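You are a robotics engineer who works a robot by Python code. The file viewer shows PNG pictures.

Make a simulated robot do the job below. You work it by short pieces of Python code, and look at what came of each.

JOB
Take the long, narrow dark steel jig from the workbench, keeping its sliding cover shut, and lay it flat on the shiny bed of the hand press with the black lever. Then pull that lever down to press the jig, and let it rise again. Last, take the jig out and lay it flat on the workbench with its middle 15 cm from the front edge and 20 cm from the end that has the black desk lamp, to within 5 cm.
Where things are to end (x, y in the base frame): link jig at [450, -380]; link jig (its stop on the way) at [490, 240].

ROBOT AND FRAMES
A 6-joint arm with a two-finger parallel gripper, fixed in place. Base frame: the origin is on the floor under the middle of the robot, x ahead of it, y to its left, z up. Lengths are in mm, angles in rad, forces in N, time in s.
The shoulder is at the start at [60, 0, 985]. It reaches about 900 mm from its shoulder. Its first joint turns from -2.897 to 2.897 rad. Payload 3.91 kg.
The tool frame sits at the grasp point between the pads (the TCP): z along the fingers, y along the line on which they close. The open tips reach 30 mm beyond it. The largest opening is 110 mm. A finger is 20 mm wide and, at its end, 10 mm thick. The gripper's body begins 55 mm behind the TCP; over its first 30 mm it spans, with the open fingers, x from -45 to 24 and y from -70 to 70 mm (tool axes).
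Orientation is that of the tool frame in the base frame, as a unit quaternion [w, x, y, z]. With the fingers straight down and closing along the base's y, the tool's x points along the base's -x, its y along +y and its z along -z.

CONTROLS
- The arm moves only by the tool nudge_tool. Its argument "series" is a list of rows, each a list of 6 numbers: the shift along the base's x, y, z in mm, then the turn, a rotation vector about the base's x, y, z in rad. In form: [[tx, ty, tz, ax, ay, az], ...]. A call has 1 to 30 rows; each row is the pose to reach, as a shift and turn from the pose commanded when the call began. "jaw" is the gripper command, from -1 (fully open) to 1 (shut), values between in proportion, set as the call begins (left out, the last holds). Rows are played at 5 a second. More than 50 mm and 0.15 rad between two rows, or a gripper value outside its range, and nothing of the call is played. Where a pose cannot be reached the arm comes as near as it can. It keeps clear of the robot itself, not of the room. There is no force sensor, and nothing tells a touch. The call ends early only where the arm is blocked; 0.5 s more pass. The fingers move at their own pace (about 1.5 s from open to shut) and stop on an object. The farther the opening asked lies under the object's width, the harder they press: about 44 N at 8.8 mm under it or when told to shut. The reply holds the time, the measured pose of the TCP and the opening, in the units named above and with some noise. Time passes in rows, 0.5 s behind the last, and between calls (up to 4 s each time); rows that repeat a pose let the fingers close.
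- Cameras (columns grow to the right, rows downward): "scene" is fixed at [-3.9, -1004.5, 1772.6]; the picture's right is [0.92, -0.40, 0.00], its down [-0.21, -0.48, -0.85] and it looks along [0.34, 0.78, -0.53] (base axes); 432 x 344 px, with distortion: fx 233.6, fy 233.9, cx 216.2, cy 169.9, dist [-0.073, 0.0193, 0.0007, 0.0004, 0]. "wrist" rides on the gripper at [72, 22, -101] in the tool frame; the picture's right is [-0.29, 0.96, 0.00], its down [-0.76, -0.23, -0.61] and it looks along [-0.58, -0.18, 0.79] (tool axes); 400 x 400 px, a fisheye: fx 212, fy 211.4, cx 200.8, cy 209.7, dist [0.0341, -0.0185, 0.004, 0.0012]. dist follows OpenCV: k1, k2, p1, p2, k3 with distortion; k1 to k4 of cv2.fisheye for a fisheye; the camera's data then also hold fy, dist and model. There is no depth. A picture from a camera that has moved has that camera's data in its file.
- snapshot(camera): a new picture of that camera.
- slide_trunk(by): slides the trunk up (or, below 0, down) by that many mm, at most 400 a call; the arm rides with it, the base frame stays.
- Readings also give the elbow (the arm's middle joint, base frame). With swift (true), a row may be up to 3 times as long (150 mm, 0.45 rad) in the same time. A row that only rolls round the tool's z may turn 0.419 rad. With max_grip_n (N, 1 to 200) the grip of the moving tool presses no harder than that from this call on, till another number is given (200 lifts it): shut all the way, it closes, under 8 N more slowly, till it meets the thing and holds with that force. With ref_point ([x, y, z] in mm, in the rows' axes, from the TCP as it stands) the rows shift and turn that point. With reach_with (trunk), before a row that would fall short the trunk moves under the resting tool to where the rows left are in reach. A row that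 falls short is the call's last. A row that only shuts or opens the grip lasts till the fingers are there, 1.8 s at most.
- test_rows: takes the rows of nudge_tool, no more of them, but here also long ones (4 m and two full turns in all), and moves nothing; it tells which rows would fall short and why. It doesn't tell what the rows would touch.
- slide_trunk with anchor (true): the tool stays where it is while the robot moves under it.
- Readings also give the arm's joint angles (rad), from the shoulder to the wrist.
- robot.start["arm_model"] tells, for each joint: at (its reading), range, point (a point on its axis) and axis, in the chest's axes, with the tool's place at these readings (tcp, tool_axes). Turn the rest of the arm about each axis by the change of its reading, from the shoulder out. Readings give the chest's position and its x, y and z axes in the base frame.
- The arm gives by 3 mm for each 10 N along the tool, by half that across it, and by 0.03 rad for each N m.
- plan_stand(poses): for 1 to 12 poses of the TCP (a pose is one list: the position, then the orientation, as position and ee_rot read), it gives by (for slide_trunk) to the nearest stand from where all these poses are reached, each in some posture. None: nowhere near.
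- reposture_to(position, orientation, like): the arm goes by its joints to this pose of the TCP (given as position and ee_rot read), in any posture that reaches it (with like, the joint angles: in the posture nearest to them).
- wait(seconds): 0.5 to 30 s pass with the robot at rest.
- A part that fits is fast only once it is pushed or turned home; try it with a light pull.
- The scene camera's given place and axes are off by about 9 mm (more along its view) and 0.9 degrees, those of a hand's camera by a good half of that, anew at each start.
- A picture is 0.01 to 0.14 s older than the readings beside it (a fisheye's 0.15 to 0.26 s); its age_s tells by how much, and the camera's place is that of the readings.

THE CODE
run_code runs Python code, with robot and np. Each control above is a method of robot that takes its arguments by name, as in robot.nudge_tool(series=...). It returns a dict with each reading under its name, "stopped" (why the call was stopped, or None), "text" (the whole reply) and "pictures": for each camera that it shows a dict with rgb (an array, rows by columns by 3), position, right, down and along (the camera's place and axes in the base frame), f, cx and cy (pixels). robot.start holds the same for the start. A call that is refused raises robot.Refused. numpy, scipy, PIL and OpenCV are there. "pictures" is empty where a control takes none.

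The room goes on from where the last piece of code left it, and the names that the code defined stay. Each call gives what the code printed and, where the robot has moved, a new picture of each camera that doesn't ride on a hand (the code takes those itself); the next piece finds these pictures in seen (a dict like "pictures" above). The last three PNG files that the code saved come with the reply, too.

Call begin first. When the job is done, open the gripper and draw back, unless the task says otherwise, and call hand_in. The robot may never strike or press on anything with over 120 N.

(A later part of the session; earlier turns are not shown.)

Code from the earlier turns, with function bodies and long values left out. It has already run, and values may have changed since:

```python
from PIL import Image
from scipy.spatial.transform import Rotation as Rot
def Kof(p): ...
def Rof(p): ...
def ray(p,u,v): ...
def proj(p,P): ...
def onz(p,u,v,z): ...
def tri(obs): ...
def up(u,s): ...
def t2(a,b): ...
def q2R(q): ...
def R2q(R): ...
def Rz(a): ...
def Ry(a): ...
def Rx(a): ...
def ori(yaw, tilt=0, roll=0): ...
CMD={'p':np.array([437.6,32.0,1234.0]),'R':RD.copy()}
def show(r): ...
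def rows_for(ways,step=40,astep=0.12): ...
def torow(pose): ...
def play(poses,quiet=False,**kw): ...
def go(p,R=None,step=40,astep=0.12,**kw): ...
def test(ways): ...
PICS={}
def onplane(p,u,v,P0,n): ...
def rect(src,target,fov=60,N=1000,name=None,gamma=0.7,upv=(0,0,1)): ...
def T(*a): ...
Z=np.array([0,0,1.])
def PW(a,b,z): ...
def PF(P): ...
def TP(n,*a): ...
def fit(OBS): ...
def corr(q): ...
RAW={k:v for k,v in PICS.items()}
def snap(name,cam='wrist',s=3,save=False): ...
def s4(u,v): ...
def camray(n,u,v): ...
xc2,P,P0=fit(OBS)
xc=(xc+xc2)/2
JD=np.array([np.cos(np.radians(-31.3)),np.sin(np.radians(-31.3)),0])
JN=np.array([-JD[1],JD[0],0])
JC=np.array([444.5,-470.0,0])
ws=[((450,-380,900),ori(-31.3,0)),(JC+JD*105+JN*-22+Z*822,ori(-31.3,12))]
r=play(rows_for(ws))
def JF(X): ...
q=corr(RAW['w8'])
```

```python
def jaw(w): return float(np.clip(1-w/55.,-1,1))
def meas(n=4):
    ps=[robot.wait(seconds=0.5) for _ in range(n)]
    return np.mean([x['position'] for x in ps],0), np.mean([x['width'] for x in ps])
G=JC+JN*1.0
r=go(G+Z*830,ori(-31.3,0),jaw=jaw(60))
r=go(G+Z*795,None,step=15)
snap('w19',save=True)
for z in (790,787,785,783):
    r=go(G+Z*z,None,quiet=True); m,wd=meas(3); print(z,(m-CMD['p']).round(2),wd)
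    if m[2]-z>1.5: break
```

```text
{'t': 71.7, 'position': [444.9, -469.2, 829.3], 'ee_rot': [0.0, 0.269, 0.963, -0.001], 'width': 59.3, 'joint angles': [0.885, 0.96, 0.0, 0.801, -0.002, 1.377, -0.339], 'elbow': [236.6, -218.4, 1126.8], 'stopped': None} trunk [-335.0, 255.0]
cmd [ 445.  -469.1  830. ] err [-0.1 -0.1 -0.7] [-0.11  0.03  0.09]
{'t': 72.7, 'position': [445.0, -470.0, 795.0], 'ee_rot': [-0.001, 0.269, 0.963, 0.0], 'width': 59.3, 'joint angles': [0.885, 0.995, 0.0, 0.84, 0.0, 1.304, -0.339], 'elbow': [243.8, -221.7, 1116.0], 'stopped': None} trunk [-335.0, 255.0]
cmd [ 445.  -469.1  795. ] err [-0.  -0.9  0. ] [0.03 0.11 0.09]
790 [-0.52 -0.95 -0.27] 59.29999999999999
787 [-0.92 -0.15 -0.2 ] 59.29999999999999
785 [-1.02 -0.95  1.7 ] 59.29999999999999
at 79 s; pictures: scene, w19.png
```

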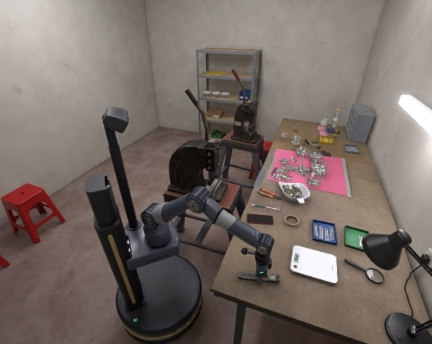

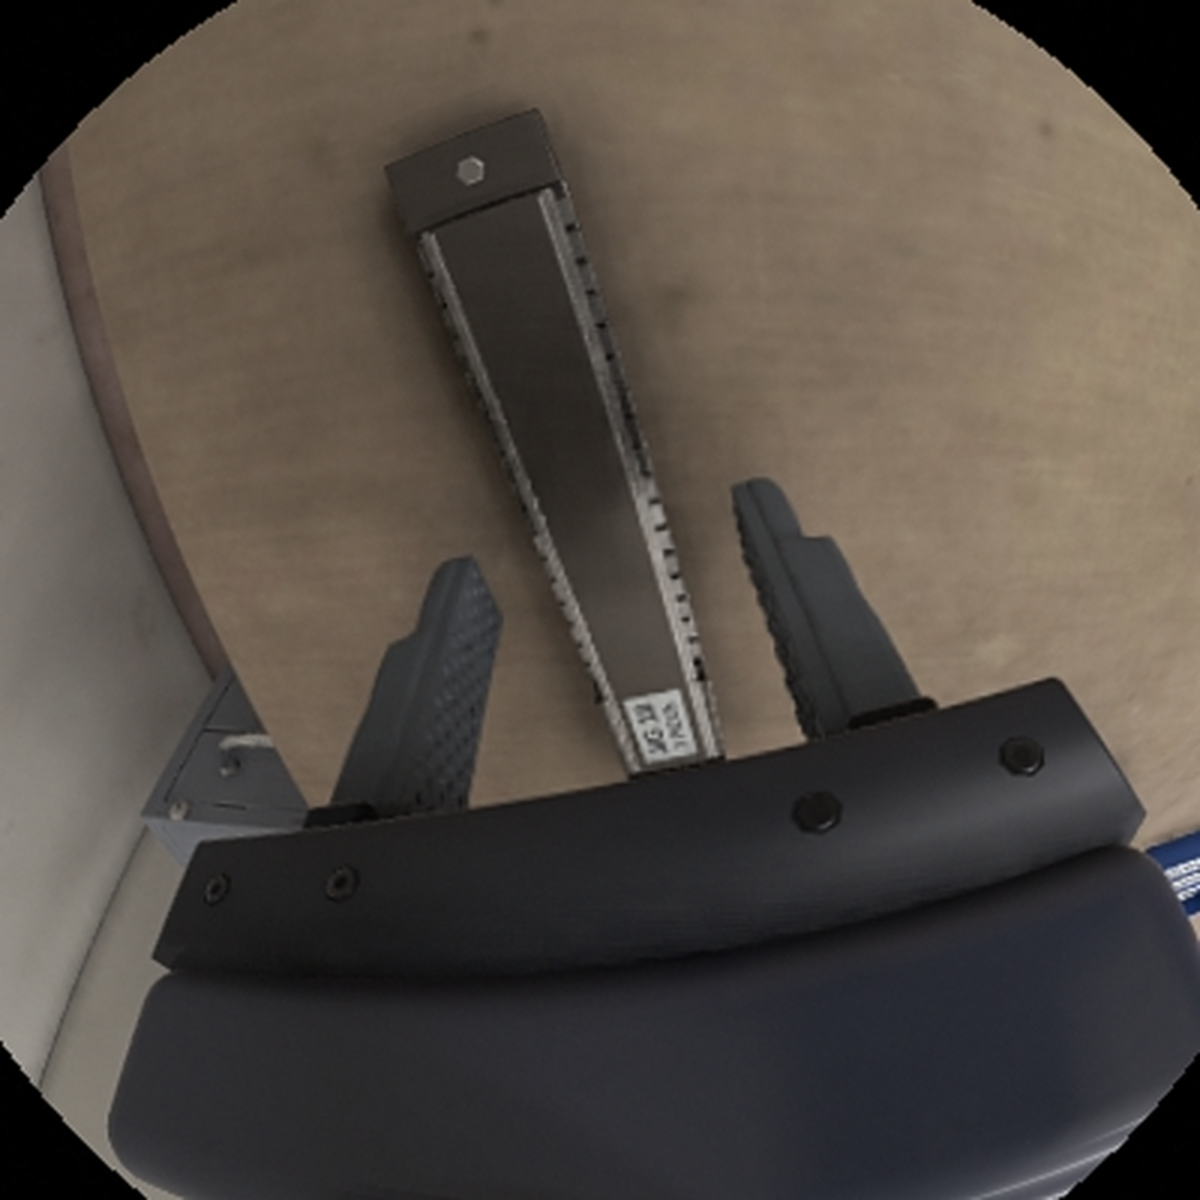

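```python
ZB=786.7
r=go(G+JN*1.0+Z*788.3,None)
hold=lambda n=1:[(CMD['p'].copy(),CMD['R'].copy())]*n
r=play(hold(6),jaw=1,max_grip_n=10)
r=play(hold(4),jaw=1,max_grip_n=200)
snap('w20',save=True)
```

```text
{'t': 79.2, 'position': [443.2, -468.5, 788.5], 'ee_rot': [0.0, 0.269, 0.963, -0.001], 'width': 59.3, 'joint angles': [0.883, 1.002, 0.0, 0.848, 0.0, 1.29, -0.337], 'elbow': [240.7, -223.8, 1114.2], 'stopped': None} trunk [-335.0, 255.0]
cmd [ 445.5 -468.3  788.3] err [-2.3 -0.2  0.2] [-0.11  0.03  0.09]
{'t': 82.6, 'position': [443.1, -468.5, 788.9], 'ee_rot': [0.0, 0.269, 0.963, 0.001], 'width': 31.9, 'joint angles': [0.883, 1.002, 0.0, 0.846, 0.0, 1.292, -0.337], 'elbow': [240.7, -223.8, 1114.2], 'stopped': None} trunk [-335.0, 255.0]
cmd [ 445.5 -468.3  788.3] err [-2.4 -0.2  0.6] [ 0.11 -0.03  0.09]
{'t': 83.5, 'position': [443.1, -468.5, 788.8], 'ee_rot': [0.0, 0.269, 0.963, 0.001], 'width': 32.3, 'joint angles': [0.883, 1.004, 0.0, 0.845, 0.0, 1.293, -0.337], 'elbow': [247.1, -224.2, 1113.0], 'stopped': None} trunk [-335.0, 255.0]
cmd [ 445.5 -468.3  788.3] err [-2.4 -0.2  0.5] [ 0.11 -0.03  0.09]
at 84 s; pictures: scene, w20.png
```

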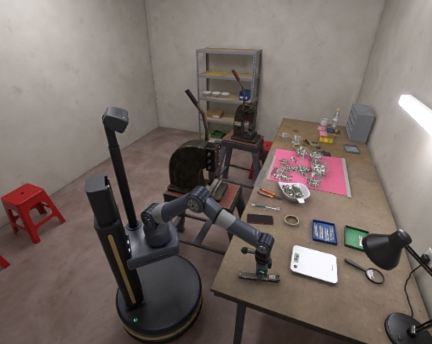

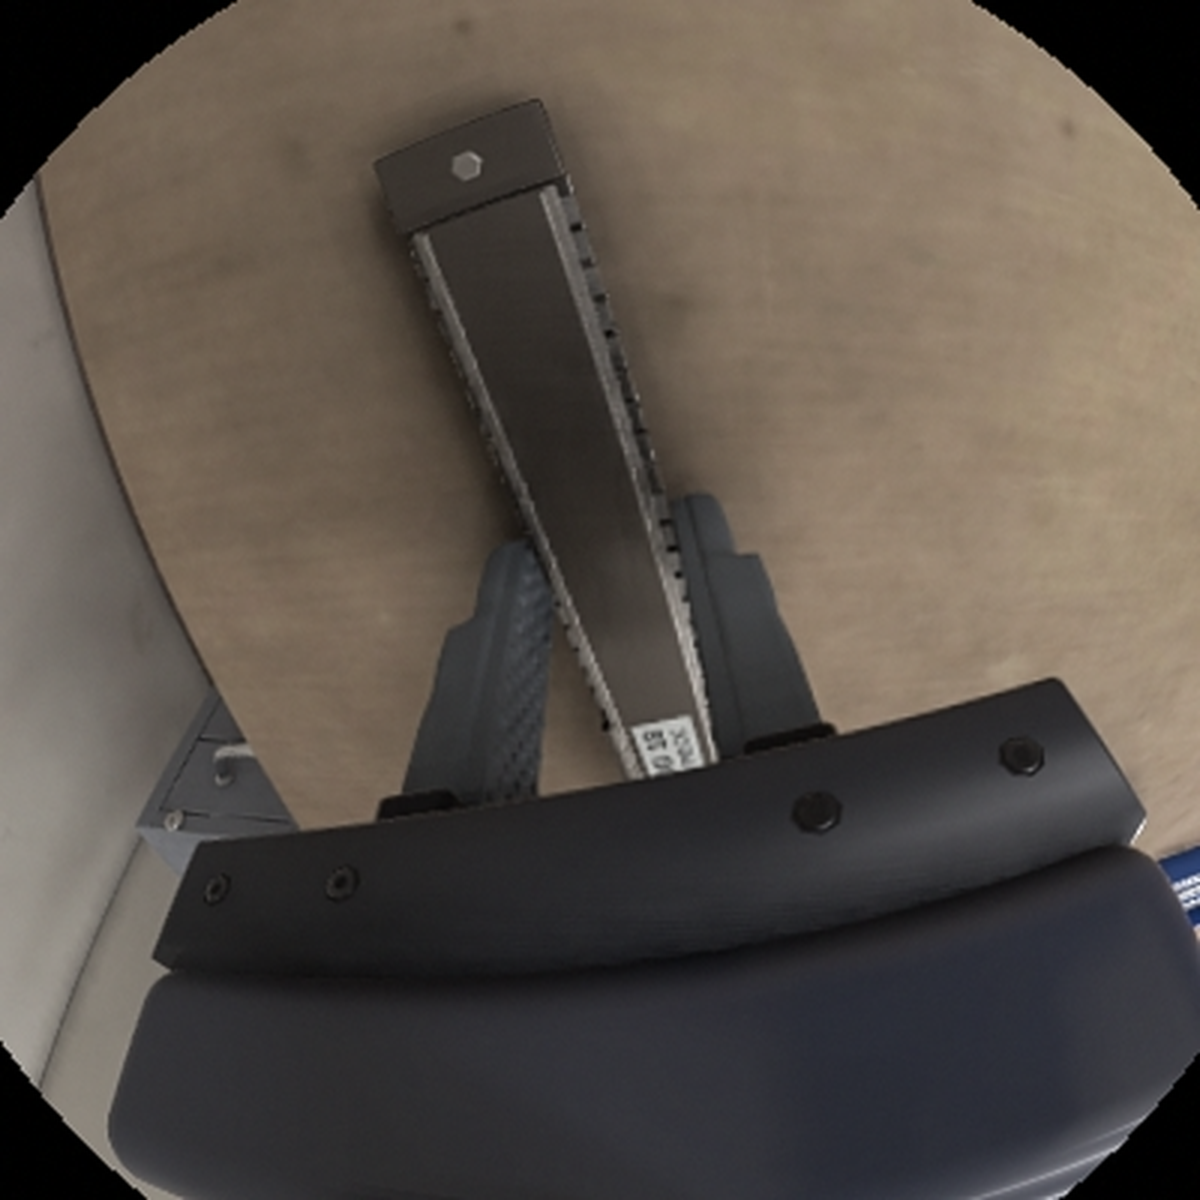

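```python
r=go(CMD['p']+Z*50,None,step=12)
m,wd=meas(4); print((m-CMD['p']).round(2),wd)
snap('w21',save=True)
d=np.abs(PICS['w21']['rgb'].astype(int)-PICS['w20']['rgb'].astype(int))
test([(CMD['p'],ori(-111.3,0)),(CMD['p'],ori(-191.3,0))])
```

```text
{'t': 85.0, 'position': [445.7, -468.5, 839.1], 'ee_rot': [-0.001, 0.27, 0.963, 0.0], 'width': 32.3, 'joint angles': [0.881, 0.951, 0.0, 0.785, 0.0, 1.405, -0.335], 'elbow': [237.8, -213.6, 1130.0], 'stopped': None} trunk [-335.0, 255.0]
cmd [ 445.5 -468.3  838.3] err [ 0.2 -0.2  0.8] [ 0.03  0.11 -0.02]
[-0.09 -0.61  0.92] 32.3
every row is in reach
at 87 s; pictures: scene, w21.png
```

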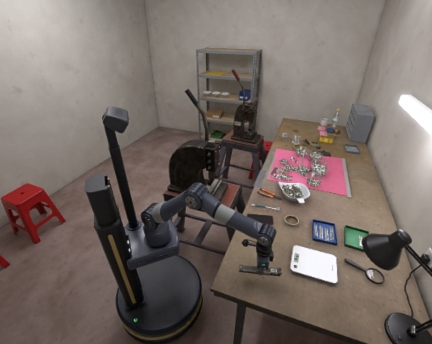

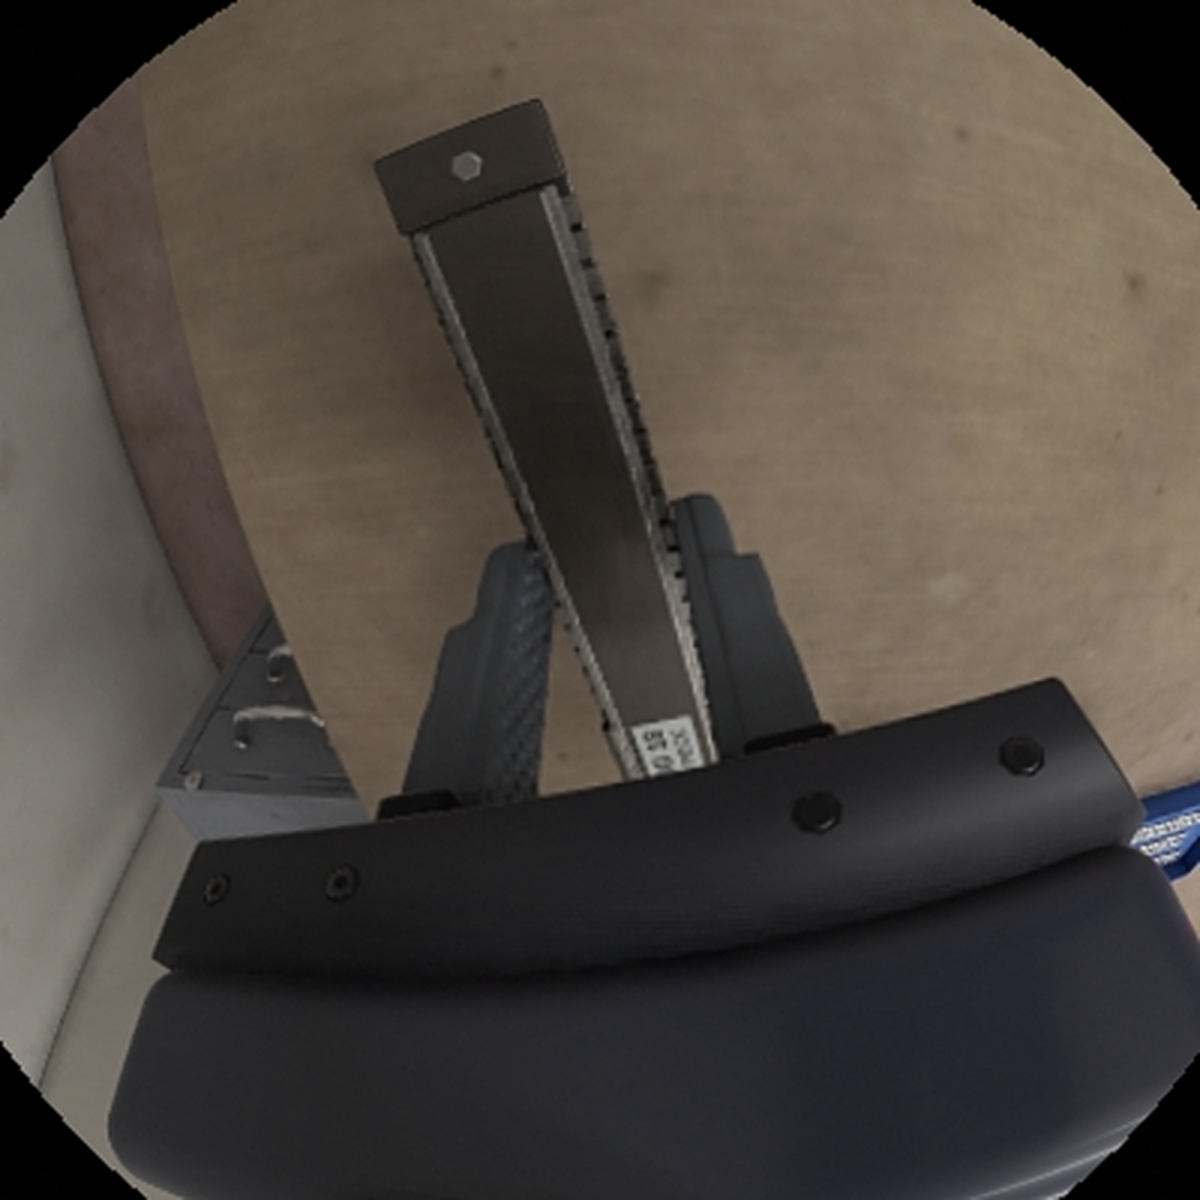

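```python
p0=CMD['p'].copy()
r=play(rows_for([(p0,ori(-111.3,0)),(p0,ori(-191.3,0))],astep=0.1))
r=go(p0-Z*42,None,step=12)
r=go([p0[0],p0[1],788.0],None,step=3)
m,wd=meas(2); print((m-CMD['p']).round(2),wd)
snap('w22',save=True)
```

```text
{'t': 93.0, 'position': [446.4, -469.9, 838.8], 'ee_rot': [-0.001, 0.995, -0.097, -0.001], 'width': 32.3, 'joint angles': [0.883, 0.956, 0.0, 0.778, 0.0, 1.408, 2.454], 'elbow': [236.5, -214.5, 1130.4], 'stopped': None} trunk [-335.0, 255.0]
cmd [ 445.5 -468.3  838.3] err [ 0.9 -1.6  0.5] [0.13 0.1  0.16]
{'t': 94.2, 'position': [446.3, -468.0, 797.2], 'ee_rot': [-0.002, 0.995, -0.096, -0.001], 'width': 32.3, 'joint angles': [0.881, 0.995, 0.0, 0.836, 0.0, 1.312, 2.452], 'elbow': [244.0, -222.0, 1119.4], 'stopped': None} trunk [-335.0, 255.0]
cmd [ 445.5 -468.3  796.3] err [0.8 0.3 0.9] [0.24 0.09 0.28]
{'t': 95.1, 'position': [446.4, -468.3, 789.8], 'ee_rot': [-0.001, 0.995, -0.096, 0.0], 'width': 32.3, 'joint angles': [0.881, 1.004, 0.0, 0.843, 0.0, 1.297, 2.452], 'elbow': [244.4, -226.0, 1113.1], 'stopped': None} trunk [-335.0, 255.0]
cmd [ 445.5 -468.3  788. ] err [ 0.9 -0.   1.8] [ 0.11 -0.01  0.28]
[0.86 0.09 1.8 ] 32.3
at 96 s; pictures: scene, w22.png
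```

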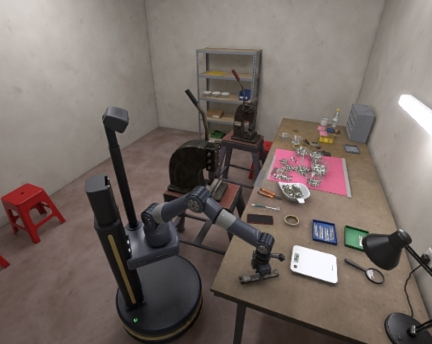

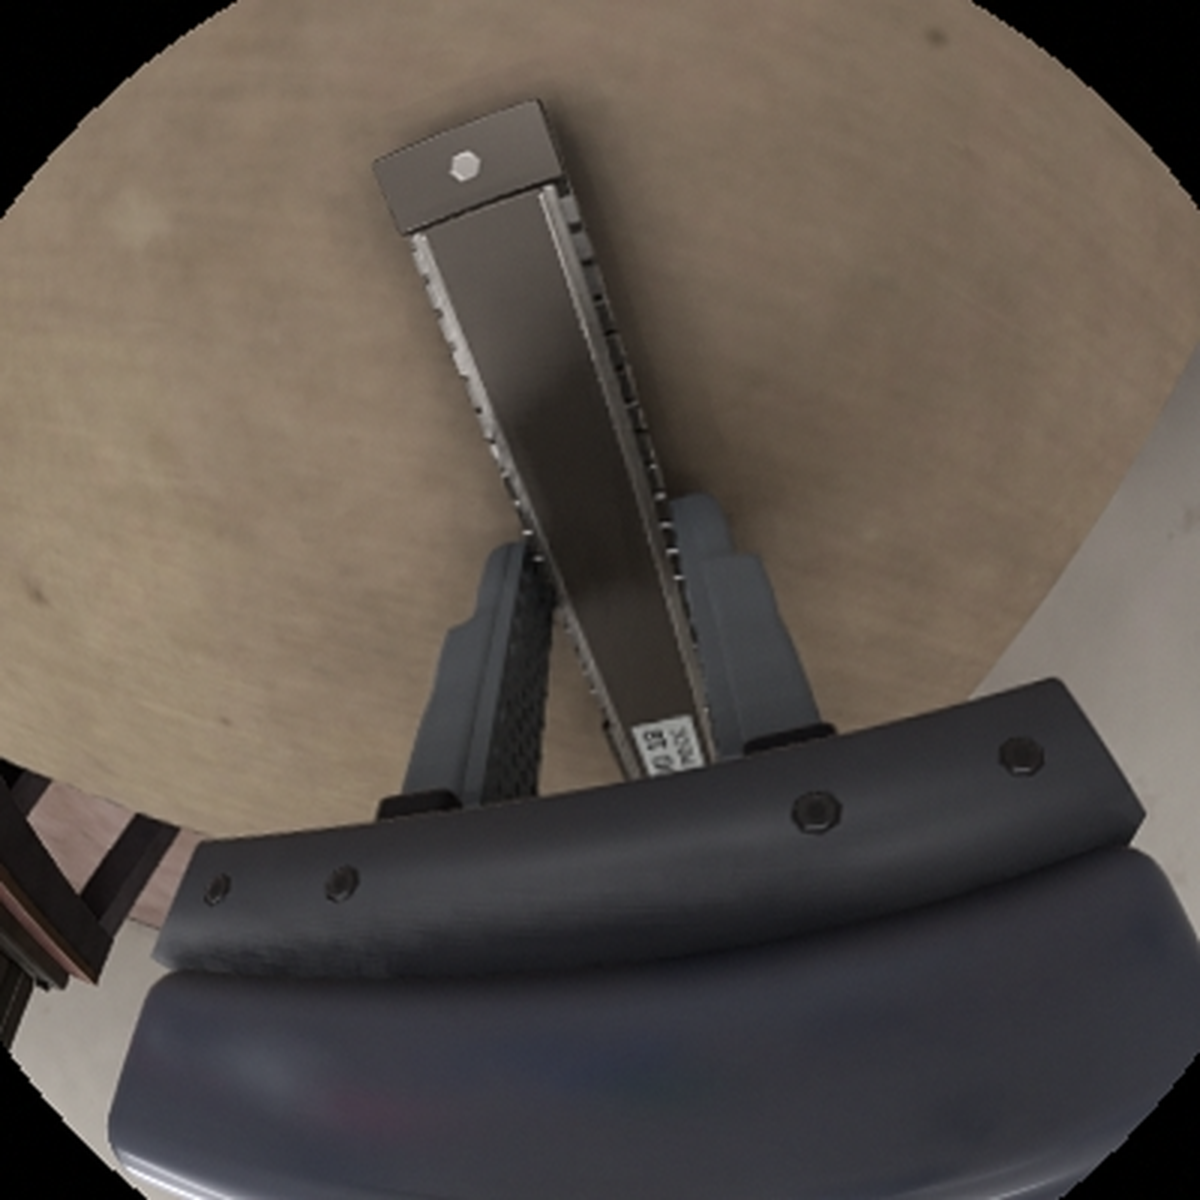

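```python
r=play(hold(3),jaw=jaw(60))
r=go(CMD['p']+Z*70,None,step=20)
p0=CMD['p'].copy()
JD=np.array([np.cos(np.radians(-11.1)),np.sin(np.radians(-11.1)),0]); JN=np.array([-JD[1],JD[0],0])
JC=np.array([446.0,-468.6,0])
r=play(rows_for([(p0,ori(-101.3,0)),(p0,ori(-11.1,0)),(JC-JD*55+Z*830,ori(-11.1,15))],astep=0.14))
snap('w23'); rect('w23',JC-JD*20+Z*765,80,name='r23',upv=JD)
```

```text
{'t': 97.2, 'position': [446.1, -467.9, 789.4], 'ee_rot': [0.0, 0.995, -0.099, -0.001], 'width': 60.0, 'joint angles': [0.881, 1.004, 0.0, 0.845, -0.002, 1.295, 2.457], 'elbow': [244.4, -226.0, 1113.1], 'stopped': None} trunk [-335.0, 255.0]
cmd [ 445.5 -468.3  788. ] err [0.6 0.4 1.4] [ 0.01  0.11 -0.06]
{'t': 98.4, 'position': [445.1, -469.3, 859.3], 'ee_rot': [0.0, 0.995, -0.099, -0.001], 'width': 60.0, 'joint angles': [0.883, 0.937, 0.0, 0.75, -0.002, 1.456, 2.456], 'elbow': [234.7, -215.6, 1138.3], 'stopped': None} trunk [-335.0, 255.0]
cmd [ 445.5 -468.3  858. ] err [-0.4 -1.   1.3] [ 0.01  0.11 -0.06]
{'t': 104.2, 'position': [391.1, -458.8, 830.6], 'ee_rot': [0.129, 0.096, 0.987, -0.015], 'width': 60.0, 'joint angles': [1.012, 0.749, 0.0, 1.199, 0.218, 1.019, -0.92], 'elbow': [180.9, -191.7, 1181.0], 'stopped': None} trunk [-335.0, 255.0]
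cmd [ 392. -458.  830.] err [-0.9 -0.8  0.6] [-0.26  0.13 -0.05]
at 104 s; pictures: scene, r23.png
```

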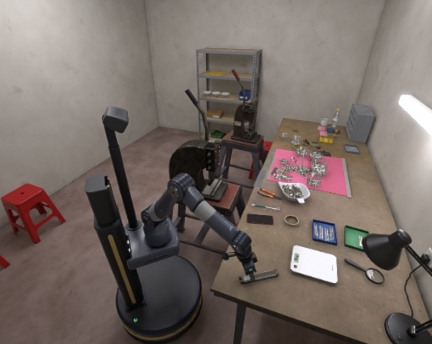

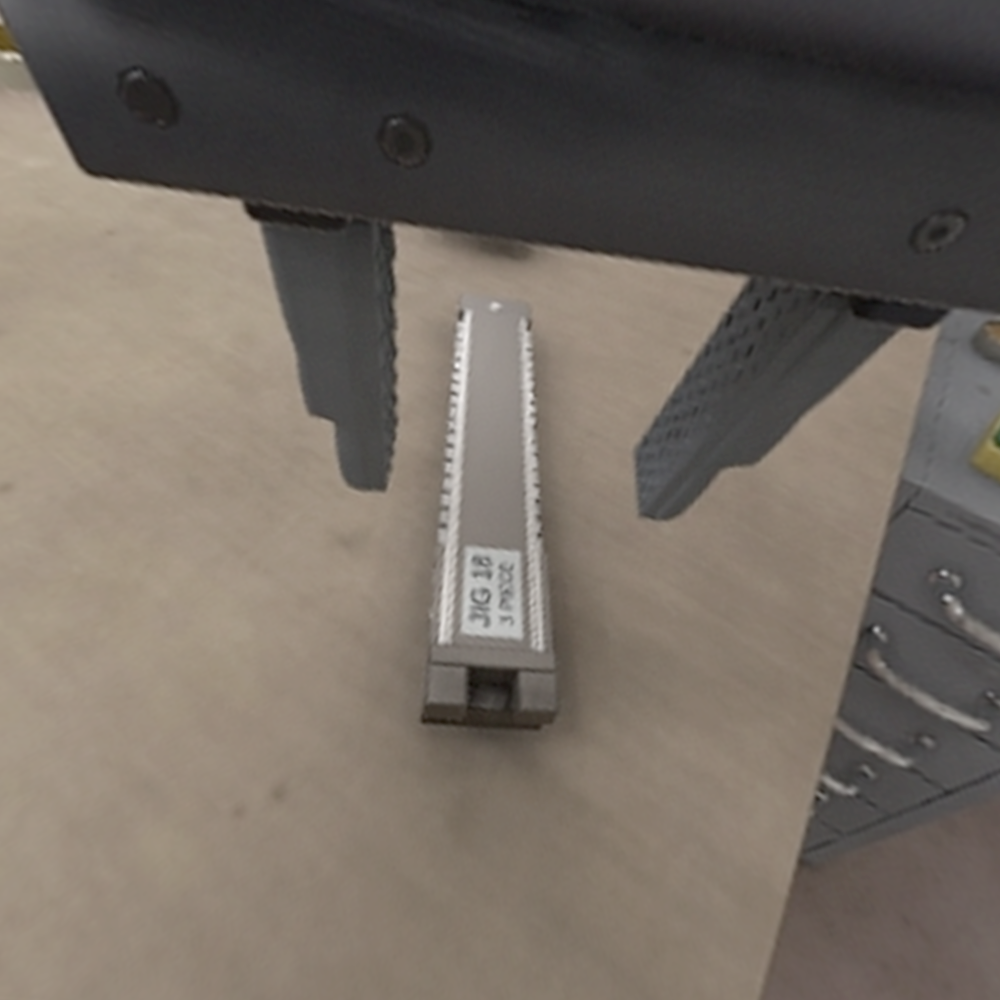

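```python
for nm,uv,z in [('dot',(495,306),770.5),('lab',(465,546),773),('lab',(520,551),773),('lab',(461,634),773),('lab',(523,639),773),('forkL',(426,703),777.5),('forkR',(555,711),777.5),('botL',(421,722),755.5),('botR',(539,728),755.5)]:
    print(nm,JF(onz(PICS['r23'],*uv,z)))
print('dot from w22',JF(onz(PICS['w22'],up(463,3),up(165,3),770.5)), JF(onz(PICS['w22'],up(540,3),up(99,3),769.5)), JF(onz(PICS['w22'],up(373,3),up(163,3),769.5)))
print(JF(tri([(PICS['w22'],up(463,3),up(165,3)),(PICS['r23'],495,306)])[0]))
```

```text
dot [ 89.6   2.9 770.5]
lab [-46.5  11.4 773. ]
lab [-46.4  -4.8 773. ]
lab [-74.8  11.4 773. ]
lab [-74.8  -4.9 773. ]
forkL [-95.3  19.  777.5]
forkR [-95.2 -11.1 777.5]
botL [-91.3  19.1 755.5]
botR [-91.  -12.2 755.5]
dot from w22 [ 86.5  -4.6 770.5] [ 93.7 -20.9 769.5] [ 93.7  10.8 769.5]
[ 8.740e+01 -7.000e-01  7.706e+02]
at 104 s; pictures: none, as the robot has not moved
```

```python
def on(R): U,_,Vt=np.linalg.svd(R); return U@Vt
# camera mount in tool frame (nominal)
q=robot.snapshot(camera='wrist')['pictures']['wrist']; rr=robot.wait(seconds=0.5)
Rt=q2R(rr['ee_rot']); Rtc=on(Rt.T@Rof(q)); ptc=Rt.T@(q['position']-np.array(rr['position'])); print(ptc,Rtc.T.round(3))
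ptc=np.array([72,22,-101.])*0.5+ptc*0.5
def toolcam(x):
    c=dict(q); c['position']=ptc+Rtc@x[:3]; c['right'],c['down'],c['along']=(Rtc@Rot.from_rotvec(x[3:]).as_matrix()).T; return c
tips=[((10,55.2,30),(840,463)),((10,-55.2,30),(383,585)),((-10,55.2,30),(848,535)),((-10,-55.2,30),(414,638)),((10,29.7,30),(731,487)),((10,-29.7,30),(471,557)),((-10,-29.7,30),(503,620))]
for x in (np.zeros(6),xc,xc2):
    c=toolcam(x); print('x',x.round(3))
    for Pt,uv in tips: print('  ',Pt,(onz(c,up(uv[0],3),up(uv[1],3),30)).round(1))
    print('  block',onz(c,up(540,3),up(99,3),18).round(1),onz(c,up(376,3),up(162,3),18).round(1), 'label',onz(c,up(631,3),up(724,3),14.5).round(1),onz(c,up(691,3),up(715,3),14.5).round(1))
```

```text
[  71.85531844   21.62149465 -101.99815774] [[-0.289  0.957  0.   ]
 [-0.759 -0.229 -0.61 ]
 [-0.584 -0.176  0.793]]
x [0. 0. 0. 0. 0. 0.]
   (10, 55.2, 30) [ 5.8 58.5 30. ]
   (10, -55.2, 30) [  5.5 -57.3  30. ]
   (-10, 55.2, 30) [-13.9  58.6  30. ]
   (-10, -55.2, 30) [-12.7 -57.2  30. ]
   (10, 29.7, 30) [ 6.2 32.3 30. ]
   (10, -29.7, 30) [  6.  -31.7  30. ]
   (-10, -29.7, 30) [-14.2 -31.4  30. ]
  block [94.7 17.6 18. ] [ 94.8 -12.9  18. ] label [-45.3  -6.   14.5] [-46.7   9.8  14.5]
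x [ 2.999 -0.221  0.091 -0.005  0.    -0.005]
   (10, 55.2, 30) [ 4.8 61.  30. ]
   (10, -55.2, 30) [  3.6 -55.   30. ]
   (-10, 55.2, 30) [-15.   61.2  30. ]
   (-10, -55.2, 30) [-14.6 -54.9  30. ]
   (10, 29.7, 30) [ 5.  34.9 30. ]
   (10, -29.7, 30) [  4.3 -29.3  30. ]
   (-10, -29.7, 30) [-15.9 -28.9  30. ]
  block [93.4 19.8 18. ] [ 93.4 -10.6  18. ] label [-47.   -3.2  14.5] [-48.3  12.6  14.5]
x [ 1.815e+00  3.630e-01 -6.270e-01 -1.000e-03  5.000e-03 -7.000e-03]
   (10, 55.2, 30) [ 5.2 60.9 30. ]
   (10, -55.2, 30) [  3.8 -55.5  30. ]
   (-10, 55.2, 30) [-14.7  61.2  30. ]
   (-10, -55.2, 30) [-14.4 -55.4  30. ]
   (10, 29.7, 30) [ 5.3 34.6 30. ]
   (10, -29.7, 30) [  4.6 -29.8  30. ]
   (-10, -29.7, 30) [-15.7 -29.3  30. ]
  block [94.3 19.1 18. ] [ 94.1 -11.6  18. ] label [-46.9  -3.5  14.5] [-48.2  12.4  14.5]
at 105 s; pictures: scene
```

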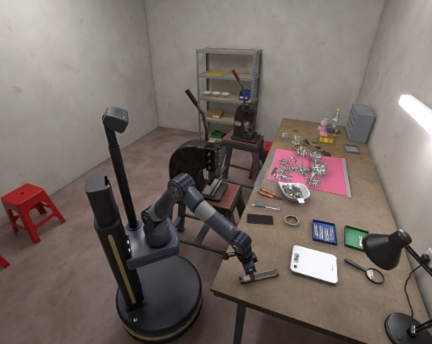

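```python
xc=np.array([-0.5,0.0,0.0,-0.003,0.0,-0.004])
c=toolcam(xc); print('  block',onz(c,up(540,3),up(99,3),20).round(1),onz(c,up(376,3),up(162,3),20).round(1), 'label',onz(c,up(631,3),up(724,3),16.5).round(1),onz(c,up(691,3),up(715,3),16.5).round(1))
G=JC-JD*73.8
r=go(G+Z*805,ori(-11.1,15),step=15)
r=go(G+Z*790,None,step=6)
m,wd=meas(2); print((m-CMD['p']).round(2),wd)
snap('w24',save=True)
```

```text
block [95.  16.6 20. ] [ 95.  -14.5  20. ] label [-47.9  -7.   16.5] [-49.2   9.1  16.5]
{'t': 105.7, 'position': [372.8, -454.5, 805.1], 'ee_rot': [0.128, 0.096, 0.987, -0.014], 'width': 60.0, 'joint angles': [1.038, 0.752, 0.0, 1.279, 0.236, 0.946, -0.969], 'elbow': [177.3, -194.8, 1180.1], 'stopped': None} trunk [-335.0, 255.0]
cmd [ 373.6 -454.4  805. ] err [-0.8 -0.1  0.1] [-0.13  0.23 -0.03]
{'t': 106.7, 'position': [373.2, -454.0, 789.4], 'ee_rot': [0.128, 0.096, 0.987, -0.014], 'width': 60.0, 'joint angles': [1.037, 0.775, 0.0, 1.292, 0.241, 0.911, -0.977], 'elbow': [178.7, -201.0, 1176.1], 'stopped': None} trunk [-335.0, 255.0]
cmd [ 373.6 -454.4  790. ] err [-0.4  0.4 -0.6] [-0.13  0.23 -0.03]
[-0.48  0.49 -0.45] 60.0
at 108 s; pictures: scene, w24.png
```

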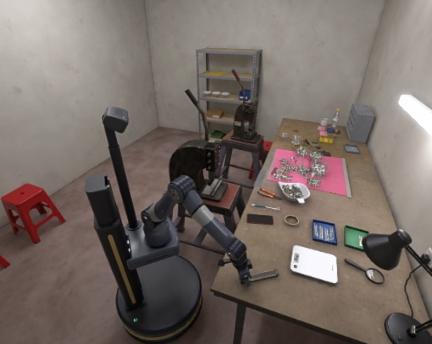

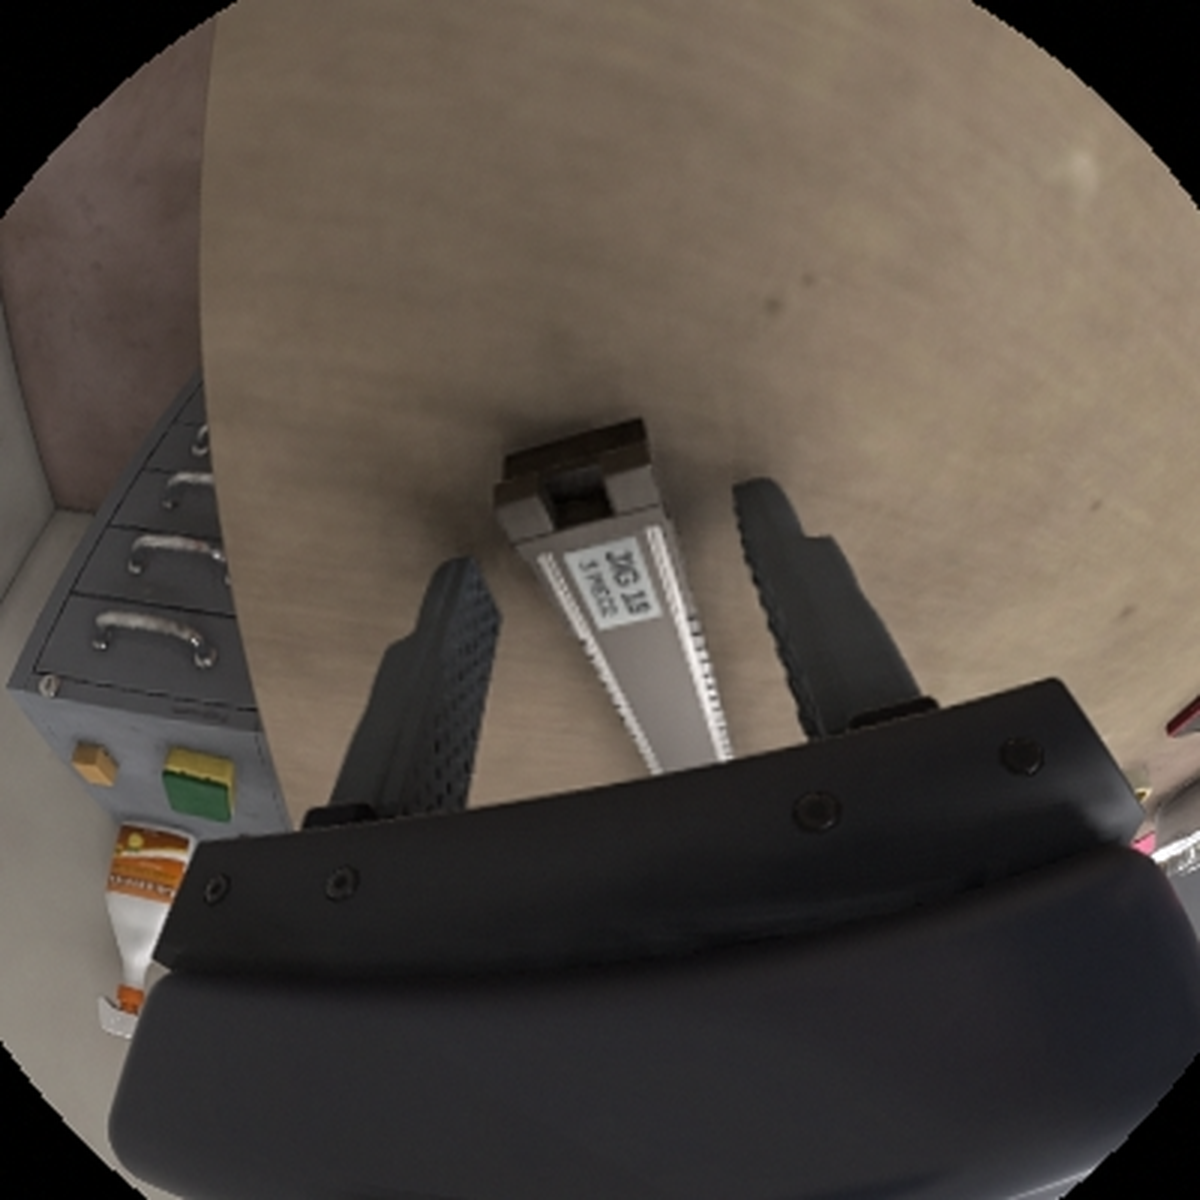

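```python
r=play(hold(4),jaw=1,max_grip_n=10)
r=play(hold(4),jaw=1,max_grip_n=200)
GR={'p':np.array(r['position']),'R':q2R(r['ee_rot'])}
snap('w25',save=True)
r=go(CMD['p']+Z*15,None,step=5)
snap('w26',save=True)
def crop(n,box,s=8):
    return Image.fromarray((255*(PICS[n]['rgb']/255.)**0.7).astype(np.uint8)).crop(box).resize(((box[2]-box[0])*s,(box[3]-box[1])*s),Image.LANCZOS)
def side(ims,name):
    W=sum(i.width for i in ims);H=max(i.height for i in ims);o=Image.new('RGB',(W,H));x=0
    for i in ims:o.paste(i,(x,0));x+=i.width
    o.save(name)
side([crop(n,(150,125,270,275),6) for n in ('w25','w26')],'c.png')
```

```text
{'t': 110.7, 'position': [372.5, -454.3, 788.6], 'ee_rot': [0.13, 0.095, 0.987, -0.013], 'width': 32.0, 'joint angles': [1.04, 0.777, 0.0, 1.29, 0.248, 0.916, -0.984], 'elbow': [177.5, -201.4, 1173.0], 'stopped': None} trunk [-335.0, 255.0]
cmd [ 373.6 -454.4  790. ] err [-1.1  0.1 -1.4] [-0.06 -0.    0.1 ]
{'t': 111.6, 'position': [372.6, -454.2, 788.6], 'ee_rot': [0.13, 0.095, 0.987, -0.013], 'width': 31.9, 'joint angles': [1.038, 0.775, 0.0, 1.29, 0.246, 0.915, -0.983], 'elbow': [177.5, -201.4, 1173.0], 'stopped': None} trunk [-335.0, 255.0]
cmd [ 373.6 -454.4  790. ] err [-1.   0.2 -1.4] [-0.06 -0.    0.1 ]
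{'t': 112.7, 'position': [373.6, -453.8, 804.8], 'ee_rot': [0.128, 0.094, 0.987, -0.012], 'width': 32.0, 'joint angles': [1.038, 0.754, 0.0, 1.278, 0.237, 0.951, -0.97], 'elbow': [174.5, -195.7, 1180.2], 'stopped': None} trunk [-335.0, 255.0]
cmd [ 373.6 -454.4  805. ] err [ 0.   0.6 -0.2] [0.06 0.22 0.22]
at 113 s; pictures: scene, w25.png, w26.png, c.png
```

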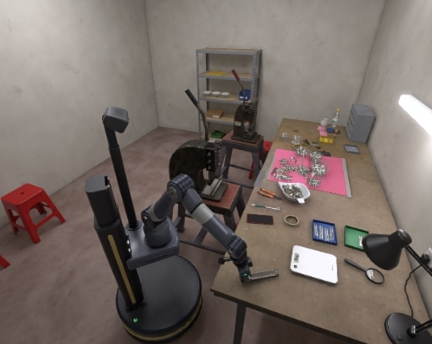

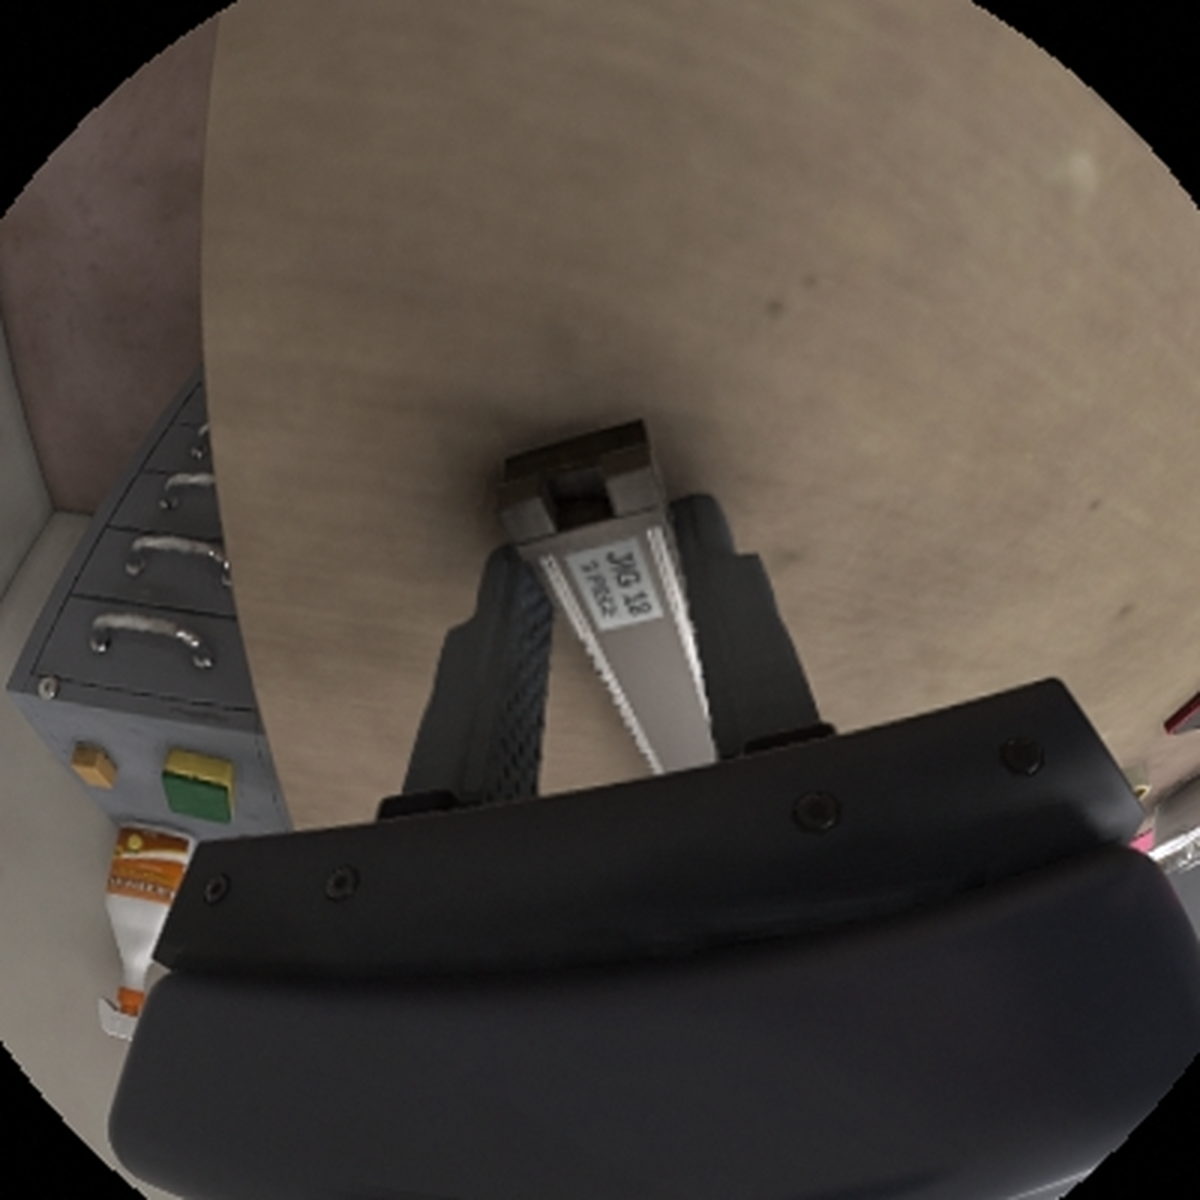

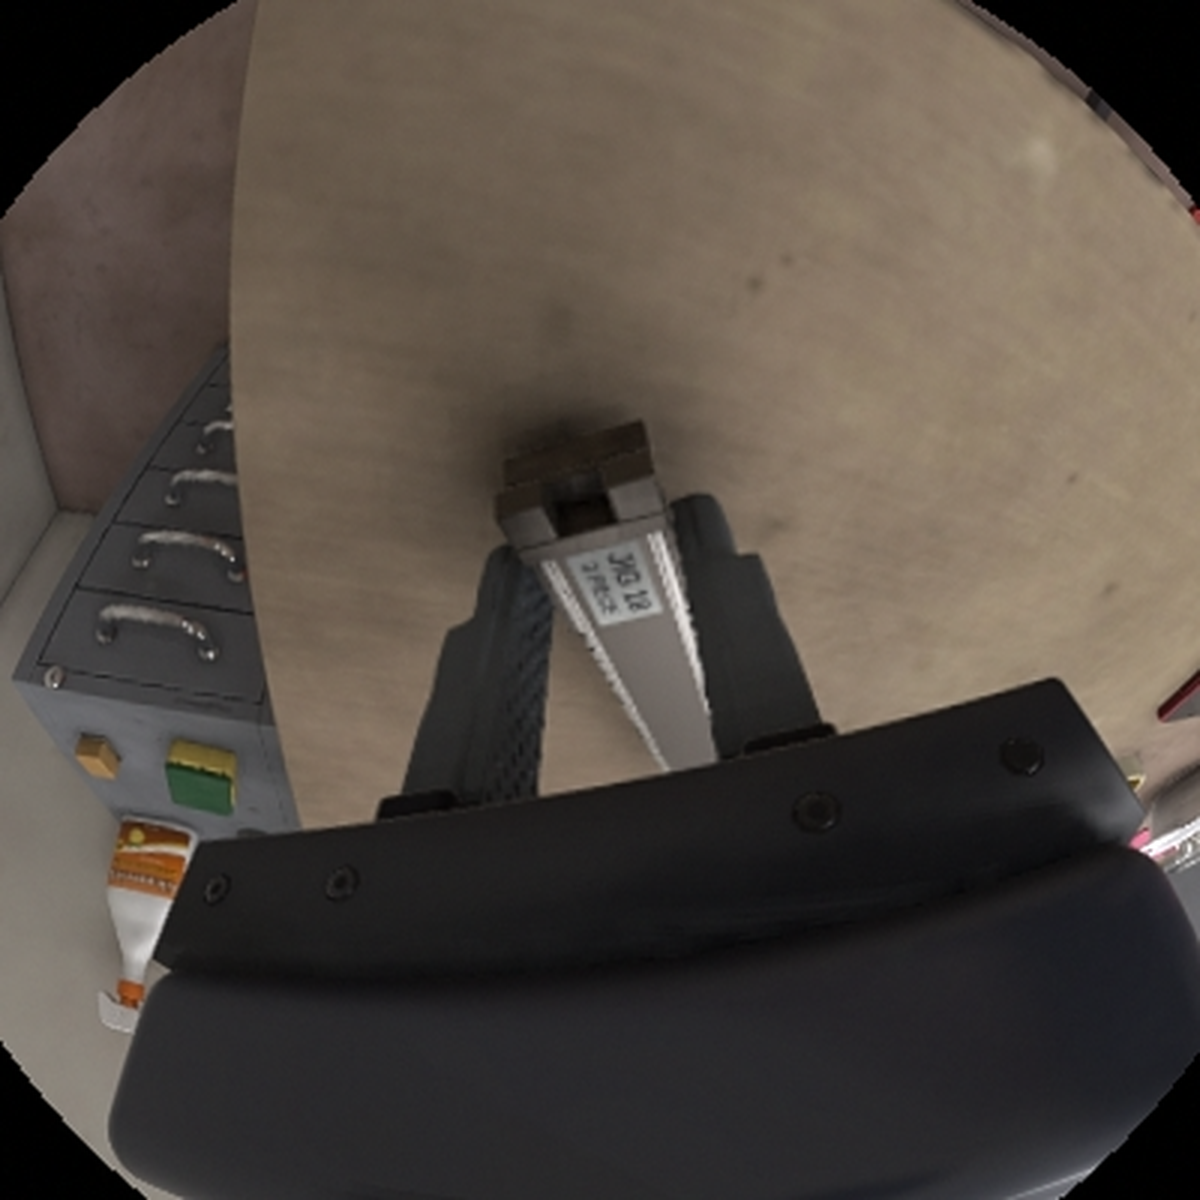

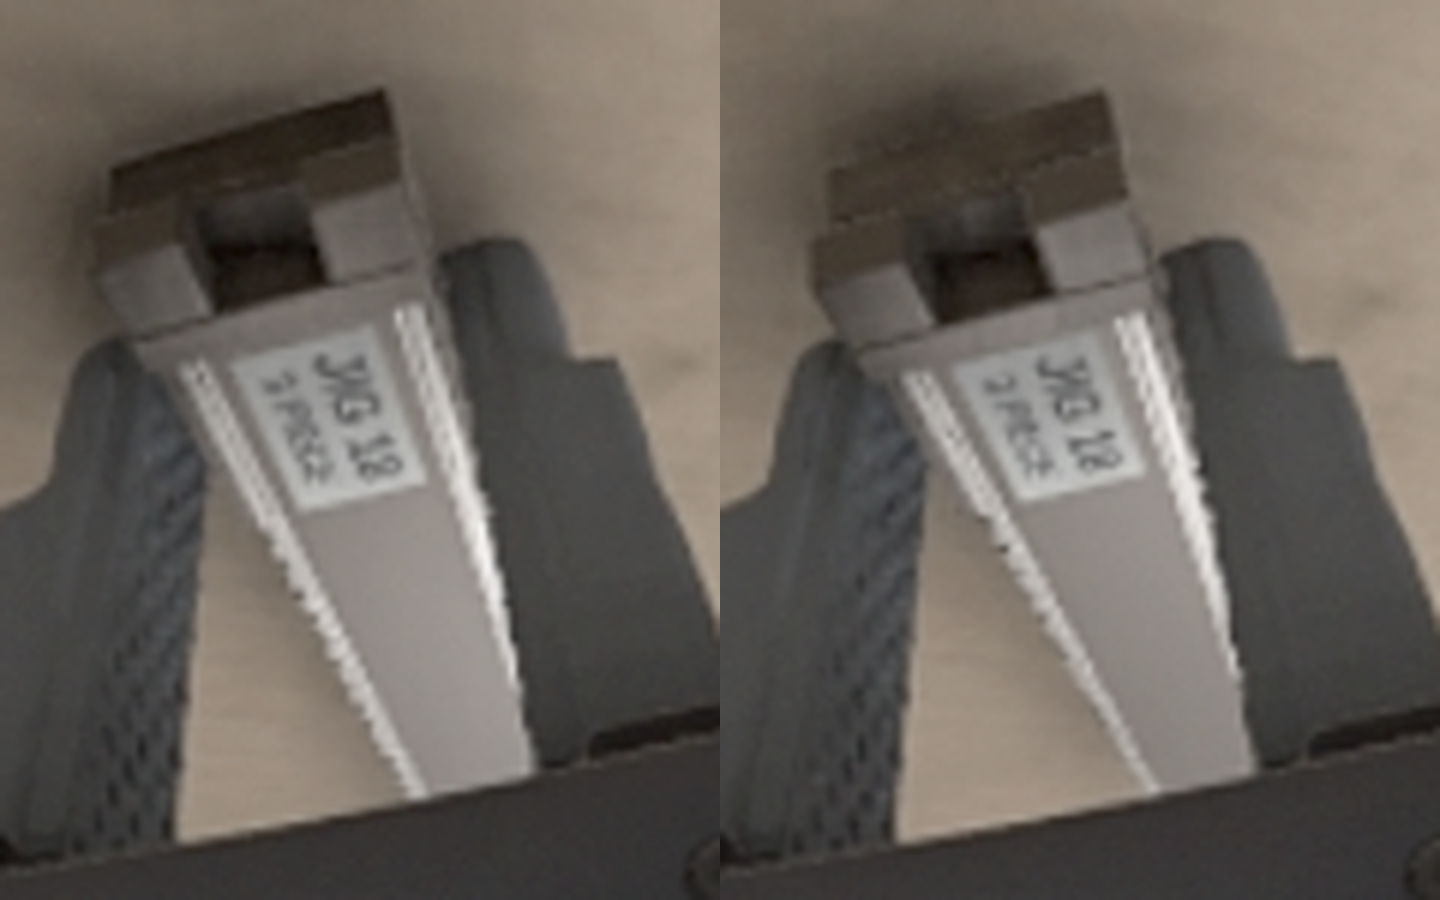

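```python
r=go(G+Z*790,None,step=4)
r=play(hold(3),jaw=jaw(60))
r=go(G+Z*800,None,step=10)
TI=22
G=JC-JD*(15+30*np.sin(np.radians(TI)))
zg=756.7+1.8+30*np.cos(np.radians(TI))+10*np.sin(np.radians(TI)); print(zg)
r=go(G+Z*800,ori(-11.1,TI),step=15)
r=go(G+Z*zg,None,step=5)
snap('w27',save=True)
rect('w27',JC+Z*765,90,name='r27',upv=JD);
```

```text
{'t': 114.2, 'position': [373.2, -455.7, 791.7], 'ee_rot': [0.134, 0.094, 0.986, -0.013], 'width': 31.9, 'joint angles': [1.044, 0.773, 0.0, 1.295, 0.26, 0.908, -0.997], 'elbow': [177.4, -199.4, 1178.2], 'stopped': None} trunk [-335.0, 255.0]
cmd [ 373.6 -454.4  790. ] err [-0.4 -1.3  1.7] [-0.12 -0.47  0.21]
{'t': 115.3, 'position': [373.5, -455.5, 791.5], 'ee_rot': [0.131, 0.094, 0.987, -0.011], 'width': 59.8, 'joint angles': [1.04, 0.777, 0.0, 1.288, 0.251, 0.918, -0.986], 'elbow': [176.4, -201.7, 1174.6], 'stopped': None} trunk [-335.0, 255.0]
cmd [ 373.6 -454.4  790. ] err [-0.1 -1.1  1.5] [ 0.14 -0.13  0.24]
{'t': 116.0, 'position': [373.6, -454.4, 800.3], 'ee_rot': [0.131, 0.095, 0.987, -0.011], 'width': 59.8, 'joint angles': [1.04, 0.761, 0.0, 1.281, 0.248, 0.937, -0.979], 'elbow': [176.0, -199.2, 1183.1], 'stopped': None} trunk [-335.0, 255.0]
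cmd [ 373.6 -454.4  800. ] err [ 0.  -0.   0.3] [ 0.16 -0.14  0.13]
790.0615815711627
{'t': 117.2, 'position': [419.9, -462.7, 800.3], 'ee_rot': [0.19, 0.093, 0.977, -0.016], 'width': 59.8, 'joint angles': [1.005, 0.812, 0.0, 1.22, 0.365, 0.876, -1.016], 'elbow': [189.7, -208.4, 1166.2], 'stopped': None} trunk [-335.0, 255.0]
cmd [ 420.3 -463.5  800. ] err [-0.4  0.8  0.3] [ 0.23 -0.03  0.27]
{'t': 118.0, 'position': [420.2, -463.9, 790.9], 'ee_rot': [0.19, 0.093, 0.977, -0.016], 'width': 59.8, 'joint angles': [1.005, 0.826, 0.0, 1.223, 0.37, 0.859, -1.025], 'elbow': [190.9, -209.9, 1163.9], 'stopped': None} trunk [-335.0, 255.0]
cmd [ 420.3 -463.5  790.1] err [-0.1 -0.4  0.8] [ 0.23 -0.03  0.27]
at 118 s; pictures: scene, w27.png, r27.png
```

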